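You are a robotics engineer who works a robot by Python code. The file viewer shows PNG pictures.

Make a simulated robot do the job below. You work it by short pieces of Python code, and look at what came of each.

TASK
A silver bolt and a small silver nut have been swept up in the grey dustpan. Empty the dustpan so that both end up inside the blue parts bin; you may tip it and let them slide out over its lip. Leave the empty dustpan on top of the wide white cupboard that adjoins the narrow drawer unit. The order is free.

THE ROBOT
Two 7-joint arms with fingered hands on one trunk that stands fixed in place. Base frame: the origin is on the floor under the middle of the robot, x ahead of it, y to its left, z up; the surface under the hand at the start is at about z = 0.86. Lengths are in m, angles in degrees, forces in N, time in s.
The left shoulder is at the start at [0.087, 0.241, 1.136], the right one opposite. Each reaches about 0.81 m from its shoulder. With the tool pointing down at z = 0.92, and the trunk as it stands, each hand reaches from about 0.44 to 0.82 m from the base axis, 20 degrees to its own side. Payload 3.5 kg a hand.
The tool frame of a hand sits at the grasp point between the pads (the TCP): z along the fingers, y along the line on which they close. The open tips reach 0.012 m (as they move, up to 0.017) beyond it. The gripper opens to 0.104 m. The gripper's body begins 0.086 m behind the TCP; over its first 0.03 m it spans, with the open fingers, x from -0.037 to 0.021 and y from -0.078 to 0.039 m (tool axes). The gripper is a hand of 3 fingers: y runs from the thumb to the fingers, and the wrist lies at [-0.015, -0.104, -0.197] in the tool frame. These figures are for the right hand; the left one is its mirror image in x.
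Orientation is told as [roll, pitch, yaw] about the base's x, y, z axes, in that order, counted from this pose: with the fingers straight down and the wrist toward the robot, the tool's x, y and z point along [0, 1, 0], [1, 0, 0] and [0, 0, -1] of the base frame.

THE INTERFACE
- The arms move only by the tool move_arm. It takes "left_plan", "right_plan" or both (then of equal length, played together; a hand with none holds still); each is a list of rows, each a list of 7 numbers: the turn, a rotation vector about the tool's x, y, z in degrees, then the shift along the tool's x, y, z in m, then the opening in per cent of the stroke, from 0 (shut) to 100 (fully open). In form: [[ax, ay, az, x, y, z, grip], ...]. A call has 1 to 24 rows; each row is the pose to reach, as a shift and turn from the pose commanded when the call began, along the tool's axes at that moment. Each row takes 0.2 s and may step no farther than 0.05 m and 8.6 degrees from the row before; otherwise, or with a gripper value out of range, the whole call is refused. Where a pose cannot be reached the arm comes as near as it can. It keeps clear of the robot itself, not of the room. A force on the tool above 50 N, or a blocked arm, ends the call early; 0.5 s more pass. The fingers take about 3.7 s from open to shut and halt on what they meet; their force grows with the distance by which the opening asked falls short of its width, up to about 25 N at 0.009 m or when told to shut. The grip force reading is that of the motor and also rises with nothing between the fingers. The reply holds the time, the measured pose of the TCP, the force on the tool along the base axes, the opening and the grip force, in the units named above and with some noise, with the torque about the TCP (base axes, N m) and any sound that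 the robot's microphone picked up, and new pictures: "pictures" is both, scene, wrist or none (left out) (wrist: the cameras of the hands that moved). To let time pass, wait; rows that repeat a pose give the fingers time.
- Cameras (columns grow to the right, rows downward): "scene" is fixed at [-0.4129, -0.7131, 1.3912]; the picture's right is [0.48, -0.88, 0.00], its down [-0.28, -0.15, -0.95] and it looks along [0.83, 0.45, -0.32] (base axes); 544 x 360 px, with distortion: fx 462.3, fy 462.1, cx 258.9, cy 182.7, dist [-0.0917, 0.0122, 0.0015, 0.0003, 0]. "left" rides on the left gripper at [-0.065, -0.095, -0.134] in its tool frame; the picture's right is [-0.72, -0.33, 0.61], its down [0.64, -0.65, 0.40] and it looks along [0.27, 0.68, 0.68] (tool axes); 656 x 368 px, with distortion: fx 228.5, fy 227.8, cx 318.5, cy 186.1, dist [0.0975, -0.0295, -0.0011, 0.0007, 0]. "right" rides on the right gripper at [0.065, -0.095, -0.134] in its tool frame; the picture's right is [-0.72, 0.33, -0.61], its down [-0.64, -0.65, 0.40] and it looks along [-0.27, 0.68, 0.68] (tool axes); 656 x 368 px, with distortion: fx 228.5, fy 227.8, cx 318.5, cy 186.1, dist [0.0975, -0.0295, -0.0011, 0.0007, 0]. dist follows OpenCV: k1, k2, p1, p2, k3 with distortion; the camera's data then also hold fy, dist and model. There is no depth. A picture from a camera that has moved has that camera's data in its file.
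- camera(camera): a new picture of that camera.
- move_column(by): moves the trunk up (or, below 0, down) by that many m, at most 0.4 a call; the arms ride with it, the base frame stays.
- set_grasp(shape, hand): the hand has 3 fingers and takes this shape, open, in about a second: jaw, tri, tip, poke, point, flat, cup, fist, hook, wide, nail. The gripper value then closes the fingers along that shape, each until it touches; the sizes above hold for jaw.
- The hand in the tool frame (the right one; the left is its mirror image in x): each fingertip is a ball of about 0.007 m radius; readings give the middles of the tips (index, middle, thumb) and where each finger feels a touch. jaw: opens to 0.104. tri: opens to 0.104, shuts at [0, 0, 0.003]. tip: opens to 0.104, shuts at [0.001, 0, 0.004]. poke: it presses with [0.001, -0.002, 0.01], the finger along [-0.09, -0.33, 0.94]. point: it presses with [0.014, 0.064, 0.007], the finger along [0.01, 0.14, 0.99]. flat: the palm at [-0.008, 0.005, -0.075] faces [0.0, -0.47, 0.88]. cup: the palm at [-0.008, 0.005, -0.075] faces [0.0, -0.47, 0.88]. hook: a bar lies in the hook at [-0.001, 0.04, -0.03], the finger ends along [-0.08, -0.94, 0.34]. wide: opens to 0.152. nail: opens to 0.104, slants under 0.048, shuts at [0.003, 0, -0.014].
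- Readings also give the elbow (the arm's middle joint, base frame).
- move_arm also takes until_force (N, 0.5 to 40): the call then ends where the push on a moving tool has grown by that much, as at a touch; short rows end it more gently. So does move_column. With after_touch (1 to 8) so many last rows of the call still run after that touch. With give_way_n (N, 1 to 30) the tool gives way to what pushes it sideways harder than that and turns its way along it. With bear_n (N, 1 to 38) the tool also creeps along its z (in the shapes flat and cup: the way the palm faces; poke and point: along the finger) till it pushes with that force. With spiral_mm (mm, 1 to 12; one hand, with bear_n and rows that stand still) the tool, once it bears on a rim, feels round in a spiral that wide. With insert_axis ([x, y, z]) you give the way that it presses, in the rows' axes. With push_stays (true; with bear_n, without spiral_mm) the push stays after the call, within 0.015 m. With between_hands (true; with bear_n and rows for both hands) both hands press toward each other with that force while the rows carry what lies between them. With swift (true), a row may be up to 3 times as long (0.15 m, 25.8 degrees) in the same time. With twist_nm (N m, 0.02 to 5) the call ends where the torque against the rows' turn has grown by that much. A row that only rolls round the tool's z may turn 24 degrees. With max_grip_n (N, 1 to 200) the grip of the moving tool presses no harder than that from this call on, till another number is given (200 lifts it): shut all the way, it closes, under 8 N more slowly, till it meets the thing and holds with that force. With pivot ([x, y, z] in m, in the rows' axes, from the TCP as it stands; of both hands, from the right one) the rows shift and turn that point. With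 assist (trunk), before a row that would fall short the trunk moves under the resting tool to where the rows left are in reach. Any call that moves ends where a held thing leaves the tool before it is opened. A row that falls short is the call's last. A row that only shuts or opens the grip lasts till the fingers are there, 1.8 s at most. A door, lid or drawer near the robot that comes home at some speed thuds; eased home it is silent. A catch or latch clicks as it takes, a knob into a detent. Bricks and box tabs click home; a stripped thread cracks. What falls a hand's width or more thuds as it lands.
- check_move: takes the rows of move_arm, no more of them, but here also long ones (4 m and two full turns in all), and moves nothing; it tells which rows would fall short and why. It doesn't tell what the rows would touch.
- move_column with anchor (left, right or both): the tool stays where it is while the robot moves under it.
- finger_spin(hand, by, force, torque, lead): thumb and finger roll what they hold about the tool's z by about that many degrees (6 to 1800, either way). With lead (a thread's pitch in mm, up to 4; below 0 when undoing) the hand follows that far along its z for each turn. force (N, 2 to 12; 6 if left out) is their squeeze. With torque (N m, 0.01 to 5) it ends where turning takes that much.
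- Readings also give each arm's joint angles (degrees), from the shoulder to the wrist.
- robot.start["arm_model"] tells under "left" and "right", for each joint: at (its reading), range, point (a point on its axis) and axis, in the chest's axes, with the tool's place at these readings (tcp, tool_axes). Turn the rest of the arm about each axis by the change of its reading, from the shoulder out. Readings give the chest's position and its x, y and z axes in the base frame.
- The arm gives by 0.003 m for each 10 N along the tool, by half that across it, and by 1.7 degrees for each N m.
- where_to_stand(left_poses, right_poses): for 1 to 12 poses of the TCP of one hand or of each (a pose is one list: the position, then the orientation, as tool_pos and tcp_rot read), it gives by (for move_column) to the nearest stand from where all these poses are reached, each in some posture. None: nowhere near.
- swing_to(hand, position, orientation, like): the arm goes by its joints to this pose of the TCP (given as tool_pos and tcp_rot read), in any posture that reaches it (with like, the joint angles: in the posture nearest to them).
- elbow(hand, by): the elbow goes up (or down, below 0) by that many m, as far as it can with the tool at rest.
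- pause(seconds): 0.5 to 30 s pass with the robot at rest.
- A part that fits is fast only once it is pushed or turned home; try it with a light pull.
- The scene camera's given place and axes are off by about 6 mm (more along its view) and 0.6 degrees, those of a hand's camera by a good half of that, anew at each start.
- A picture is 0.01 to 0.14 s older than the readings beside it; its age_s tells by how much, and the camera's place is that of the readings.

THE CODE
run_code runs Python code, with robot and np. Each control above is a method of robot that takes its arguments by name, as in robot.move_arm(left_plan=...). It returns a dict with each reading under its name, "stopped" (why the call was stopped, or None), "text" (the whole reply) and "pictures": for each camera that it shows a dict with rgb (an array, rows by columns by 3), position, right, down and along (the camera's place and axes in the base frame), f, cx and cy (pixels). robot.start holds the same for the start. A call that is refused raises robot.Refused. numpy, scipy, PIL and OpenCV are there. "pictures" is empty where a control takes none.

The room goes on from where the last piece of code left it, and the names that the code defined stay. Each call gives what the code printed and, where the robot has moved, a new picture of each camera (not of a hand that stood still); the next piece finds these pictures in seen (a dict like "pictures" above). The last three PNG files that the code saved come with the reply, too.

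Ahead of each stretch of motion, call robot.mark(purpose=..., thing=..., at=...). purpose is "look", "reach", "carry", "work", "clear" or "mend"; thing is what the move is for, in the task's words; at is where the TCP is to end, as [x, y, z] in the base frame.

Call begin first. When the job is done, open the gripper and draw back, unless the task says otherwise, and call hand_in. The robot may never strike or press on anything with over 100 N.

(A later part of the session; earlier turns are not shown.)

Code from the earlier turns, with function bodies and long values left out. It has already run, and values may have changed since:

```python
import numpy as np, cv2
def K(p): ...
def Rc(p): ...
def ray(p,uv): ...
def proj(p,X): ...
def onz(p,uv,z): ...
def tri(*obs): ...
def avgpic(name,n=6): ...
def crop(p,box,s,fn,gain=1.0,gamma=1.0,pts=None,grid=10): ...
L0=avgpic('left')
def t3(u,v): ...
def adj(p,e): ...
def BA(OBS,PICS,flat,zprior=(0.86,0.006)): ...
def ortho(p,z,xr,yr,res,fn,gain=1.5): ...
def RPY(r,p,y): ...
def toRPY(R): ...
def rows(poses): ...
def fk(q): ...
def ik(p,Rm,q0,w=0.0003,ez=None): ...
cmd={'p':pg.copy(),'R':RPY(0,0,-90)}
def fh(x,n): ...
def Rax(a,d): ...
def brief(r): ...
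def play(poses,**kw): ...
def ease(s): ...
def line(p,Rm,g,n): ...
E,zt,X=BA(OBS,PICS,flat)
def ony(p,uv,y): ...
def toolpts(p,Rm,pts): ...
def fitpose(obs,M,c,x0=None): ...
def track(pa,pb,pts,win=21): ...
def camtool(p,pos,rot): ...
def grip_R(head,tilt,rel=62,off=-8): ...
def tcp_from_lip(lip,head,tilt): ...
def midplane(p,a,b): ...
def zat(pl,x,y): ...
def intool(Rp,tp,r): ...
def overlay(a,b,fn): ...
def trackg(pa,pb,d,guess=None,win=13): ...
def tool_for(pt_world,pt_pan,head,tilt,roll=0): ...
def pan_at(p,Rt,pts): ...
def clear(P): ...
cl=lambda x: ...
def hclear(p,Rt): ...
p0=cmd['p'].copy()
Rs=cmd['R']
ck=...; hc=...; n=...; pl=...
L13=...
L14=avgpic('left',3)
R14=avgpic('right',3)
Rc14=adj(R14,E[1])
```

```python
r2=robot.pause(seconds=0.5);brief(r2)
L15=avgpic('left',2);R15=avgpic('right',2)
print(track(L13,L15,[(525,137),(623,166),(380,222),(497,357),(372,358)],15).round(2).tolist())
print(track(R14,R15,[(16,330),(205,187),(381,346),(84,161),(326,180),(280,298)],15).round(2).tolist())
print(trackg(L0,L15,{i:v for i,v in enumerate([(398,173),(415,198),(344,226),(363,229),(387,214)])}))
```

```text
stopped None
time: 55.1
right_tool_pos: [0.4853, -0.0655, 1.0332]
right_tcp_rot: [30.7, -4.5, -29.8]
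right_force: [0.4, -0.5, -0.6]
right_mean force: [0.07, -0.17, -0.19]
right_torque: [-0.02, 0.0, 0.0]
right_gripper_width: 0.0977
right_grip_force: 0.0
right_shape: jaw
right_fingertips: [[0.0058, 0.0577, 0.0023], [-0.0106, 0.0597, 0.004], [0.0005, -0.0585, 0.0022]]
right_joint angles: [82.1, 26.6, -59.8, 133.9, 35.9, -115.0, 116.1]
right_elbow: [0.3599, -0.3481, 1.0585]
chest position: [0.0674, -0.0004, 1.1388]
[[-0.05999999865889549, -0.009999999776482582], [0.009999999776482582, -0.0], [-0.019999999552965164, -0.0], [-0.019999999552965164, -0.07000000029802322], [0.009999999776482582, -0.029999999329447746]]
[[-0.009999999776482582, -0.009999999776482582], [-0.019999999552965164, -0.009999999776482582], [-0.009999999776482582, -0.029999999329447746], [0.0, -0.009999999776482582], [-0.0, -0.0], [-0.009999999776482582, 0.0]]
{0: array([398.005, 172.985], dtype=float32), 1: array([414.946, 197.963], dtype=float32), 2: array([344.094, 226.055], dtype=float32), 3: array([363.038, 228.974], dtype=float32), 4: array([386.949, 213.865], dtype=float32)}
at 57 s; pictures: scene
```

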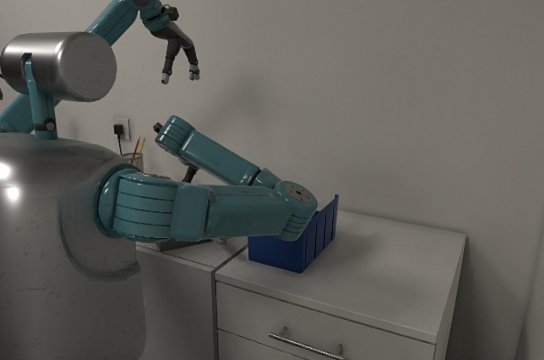

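Request:
hand_in()

```text
Handed in.
```

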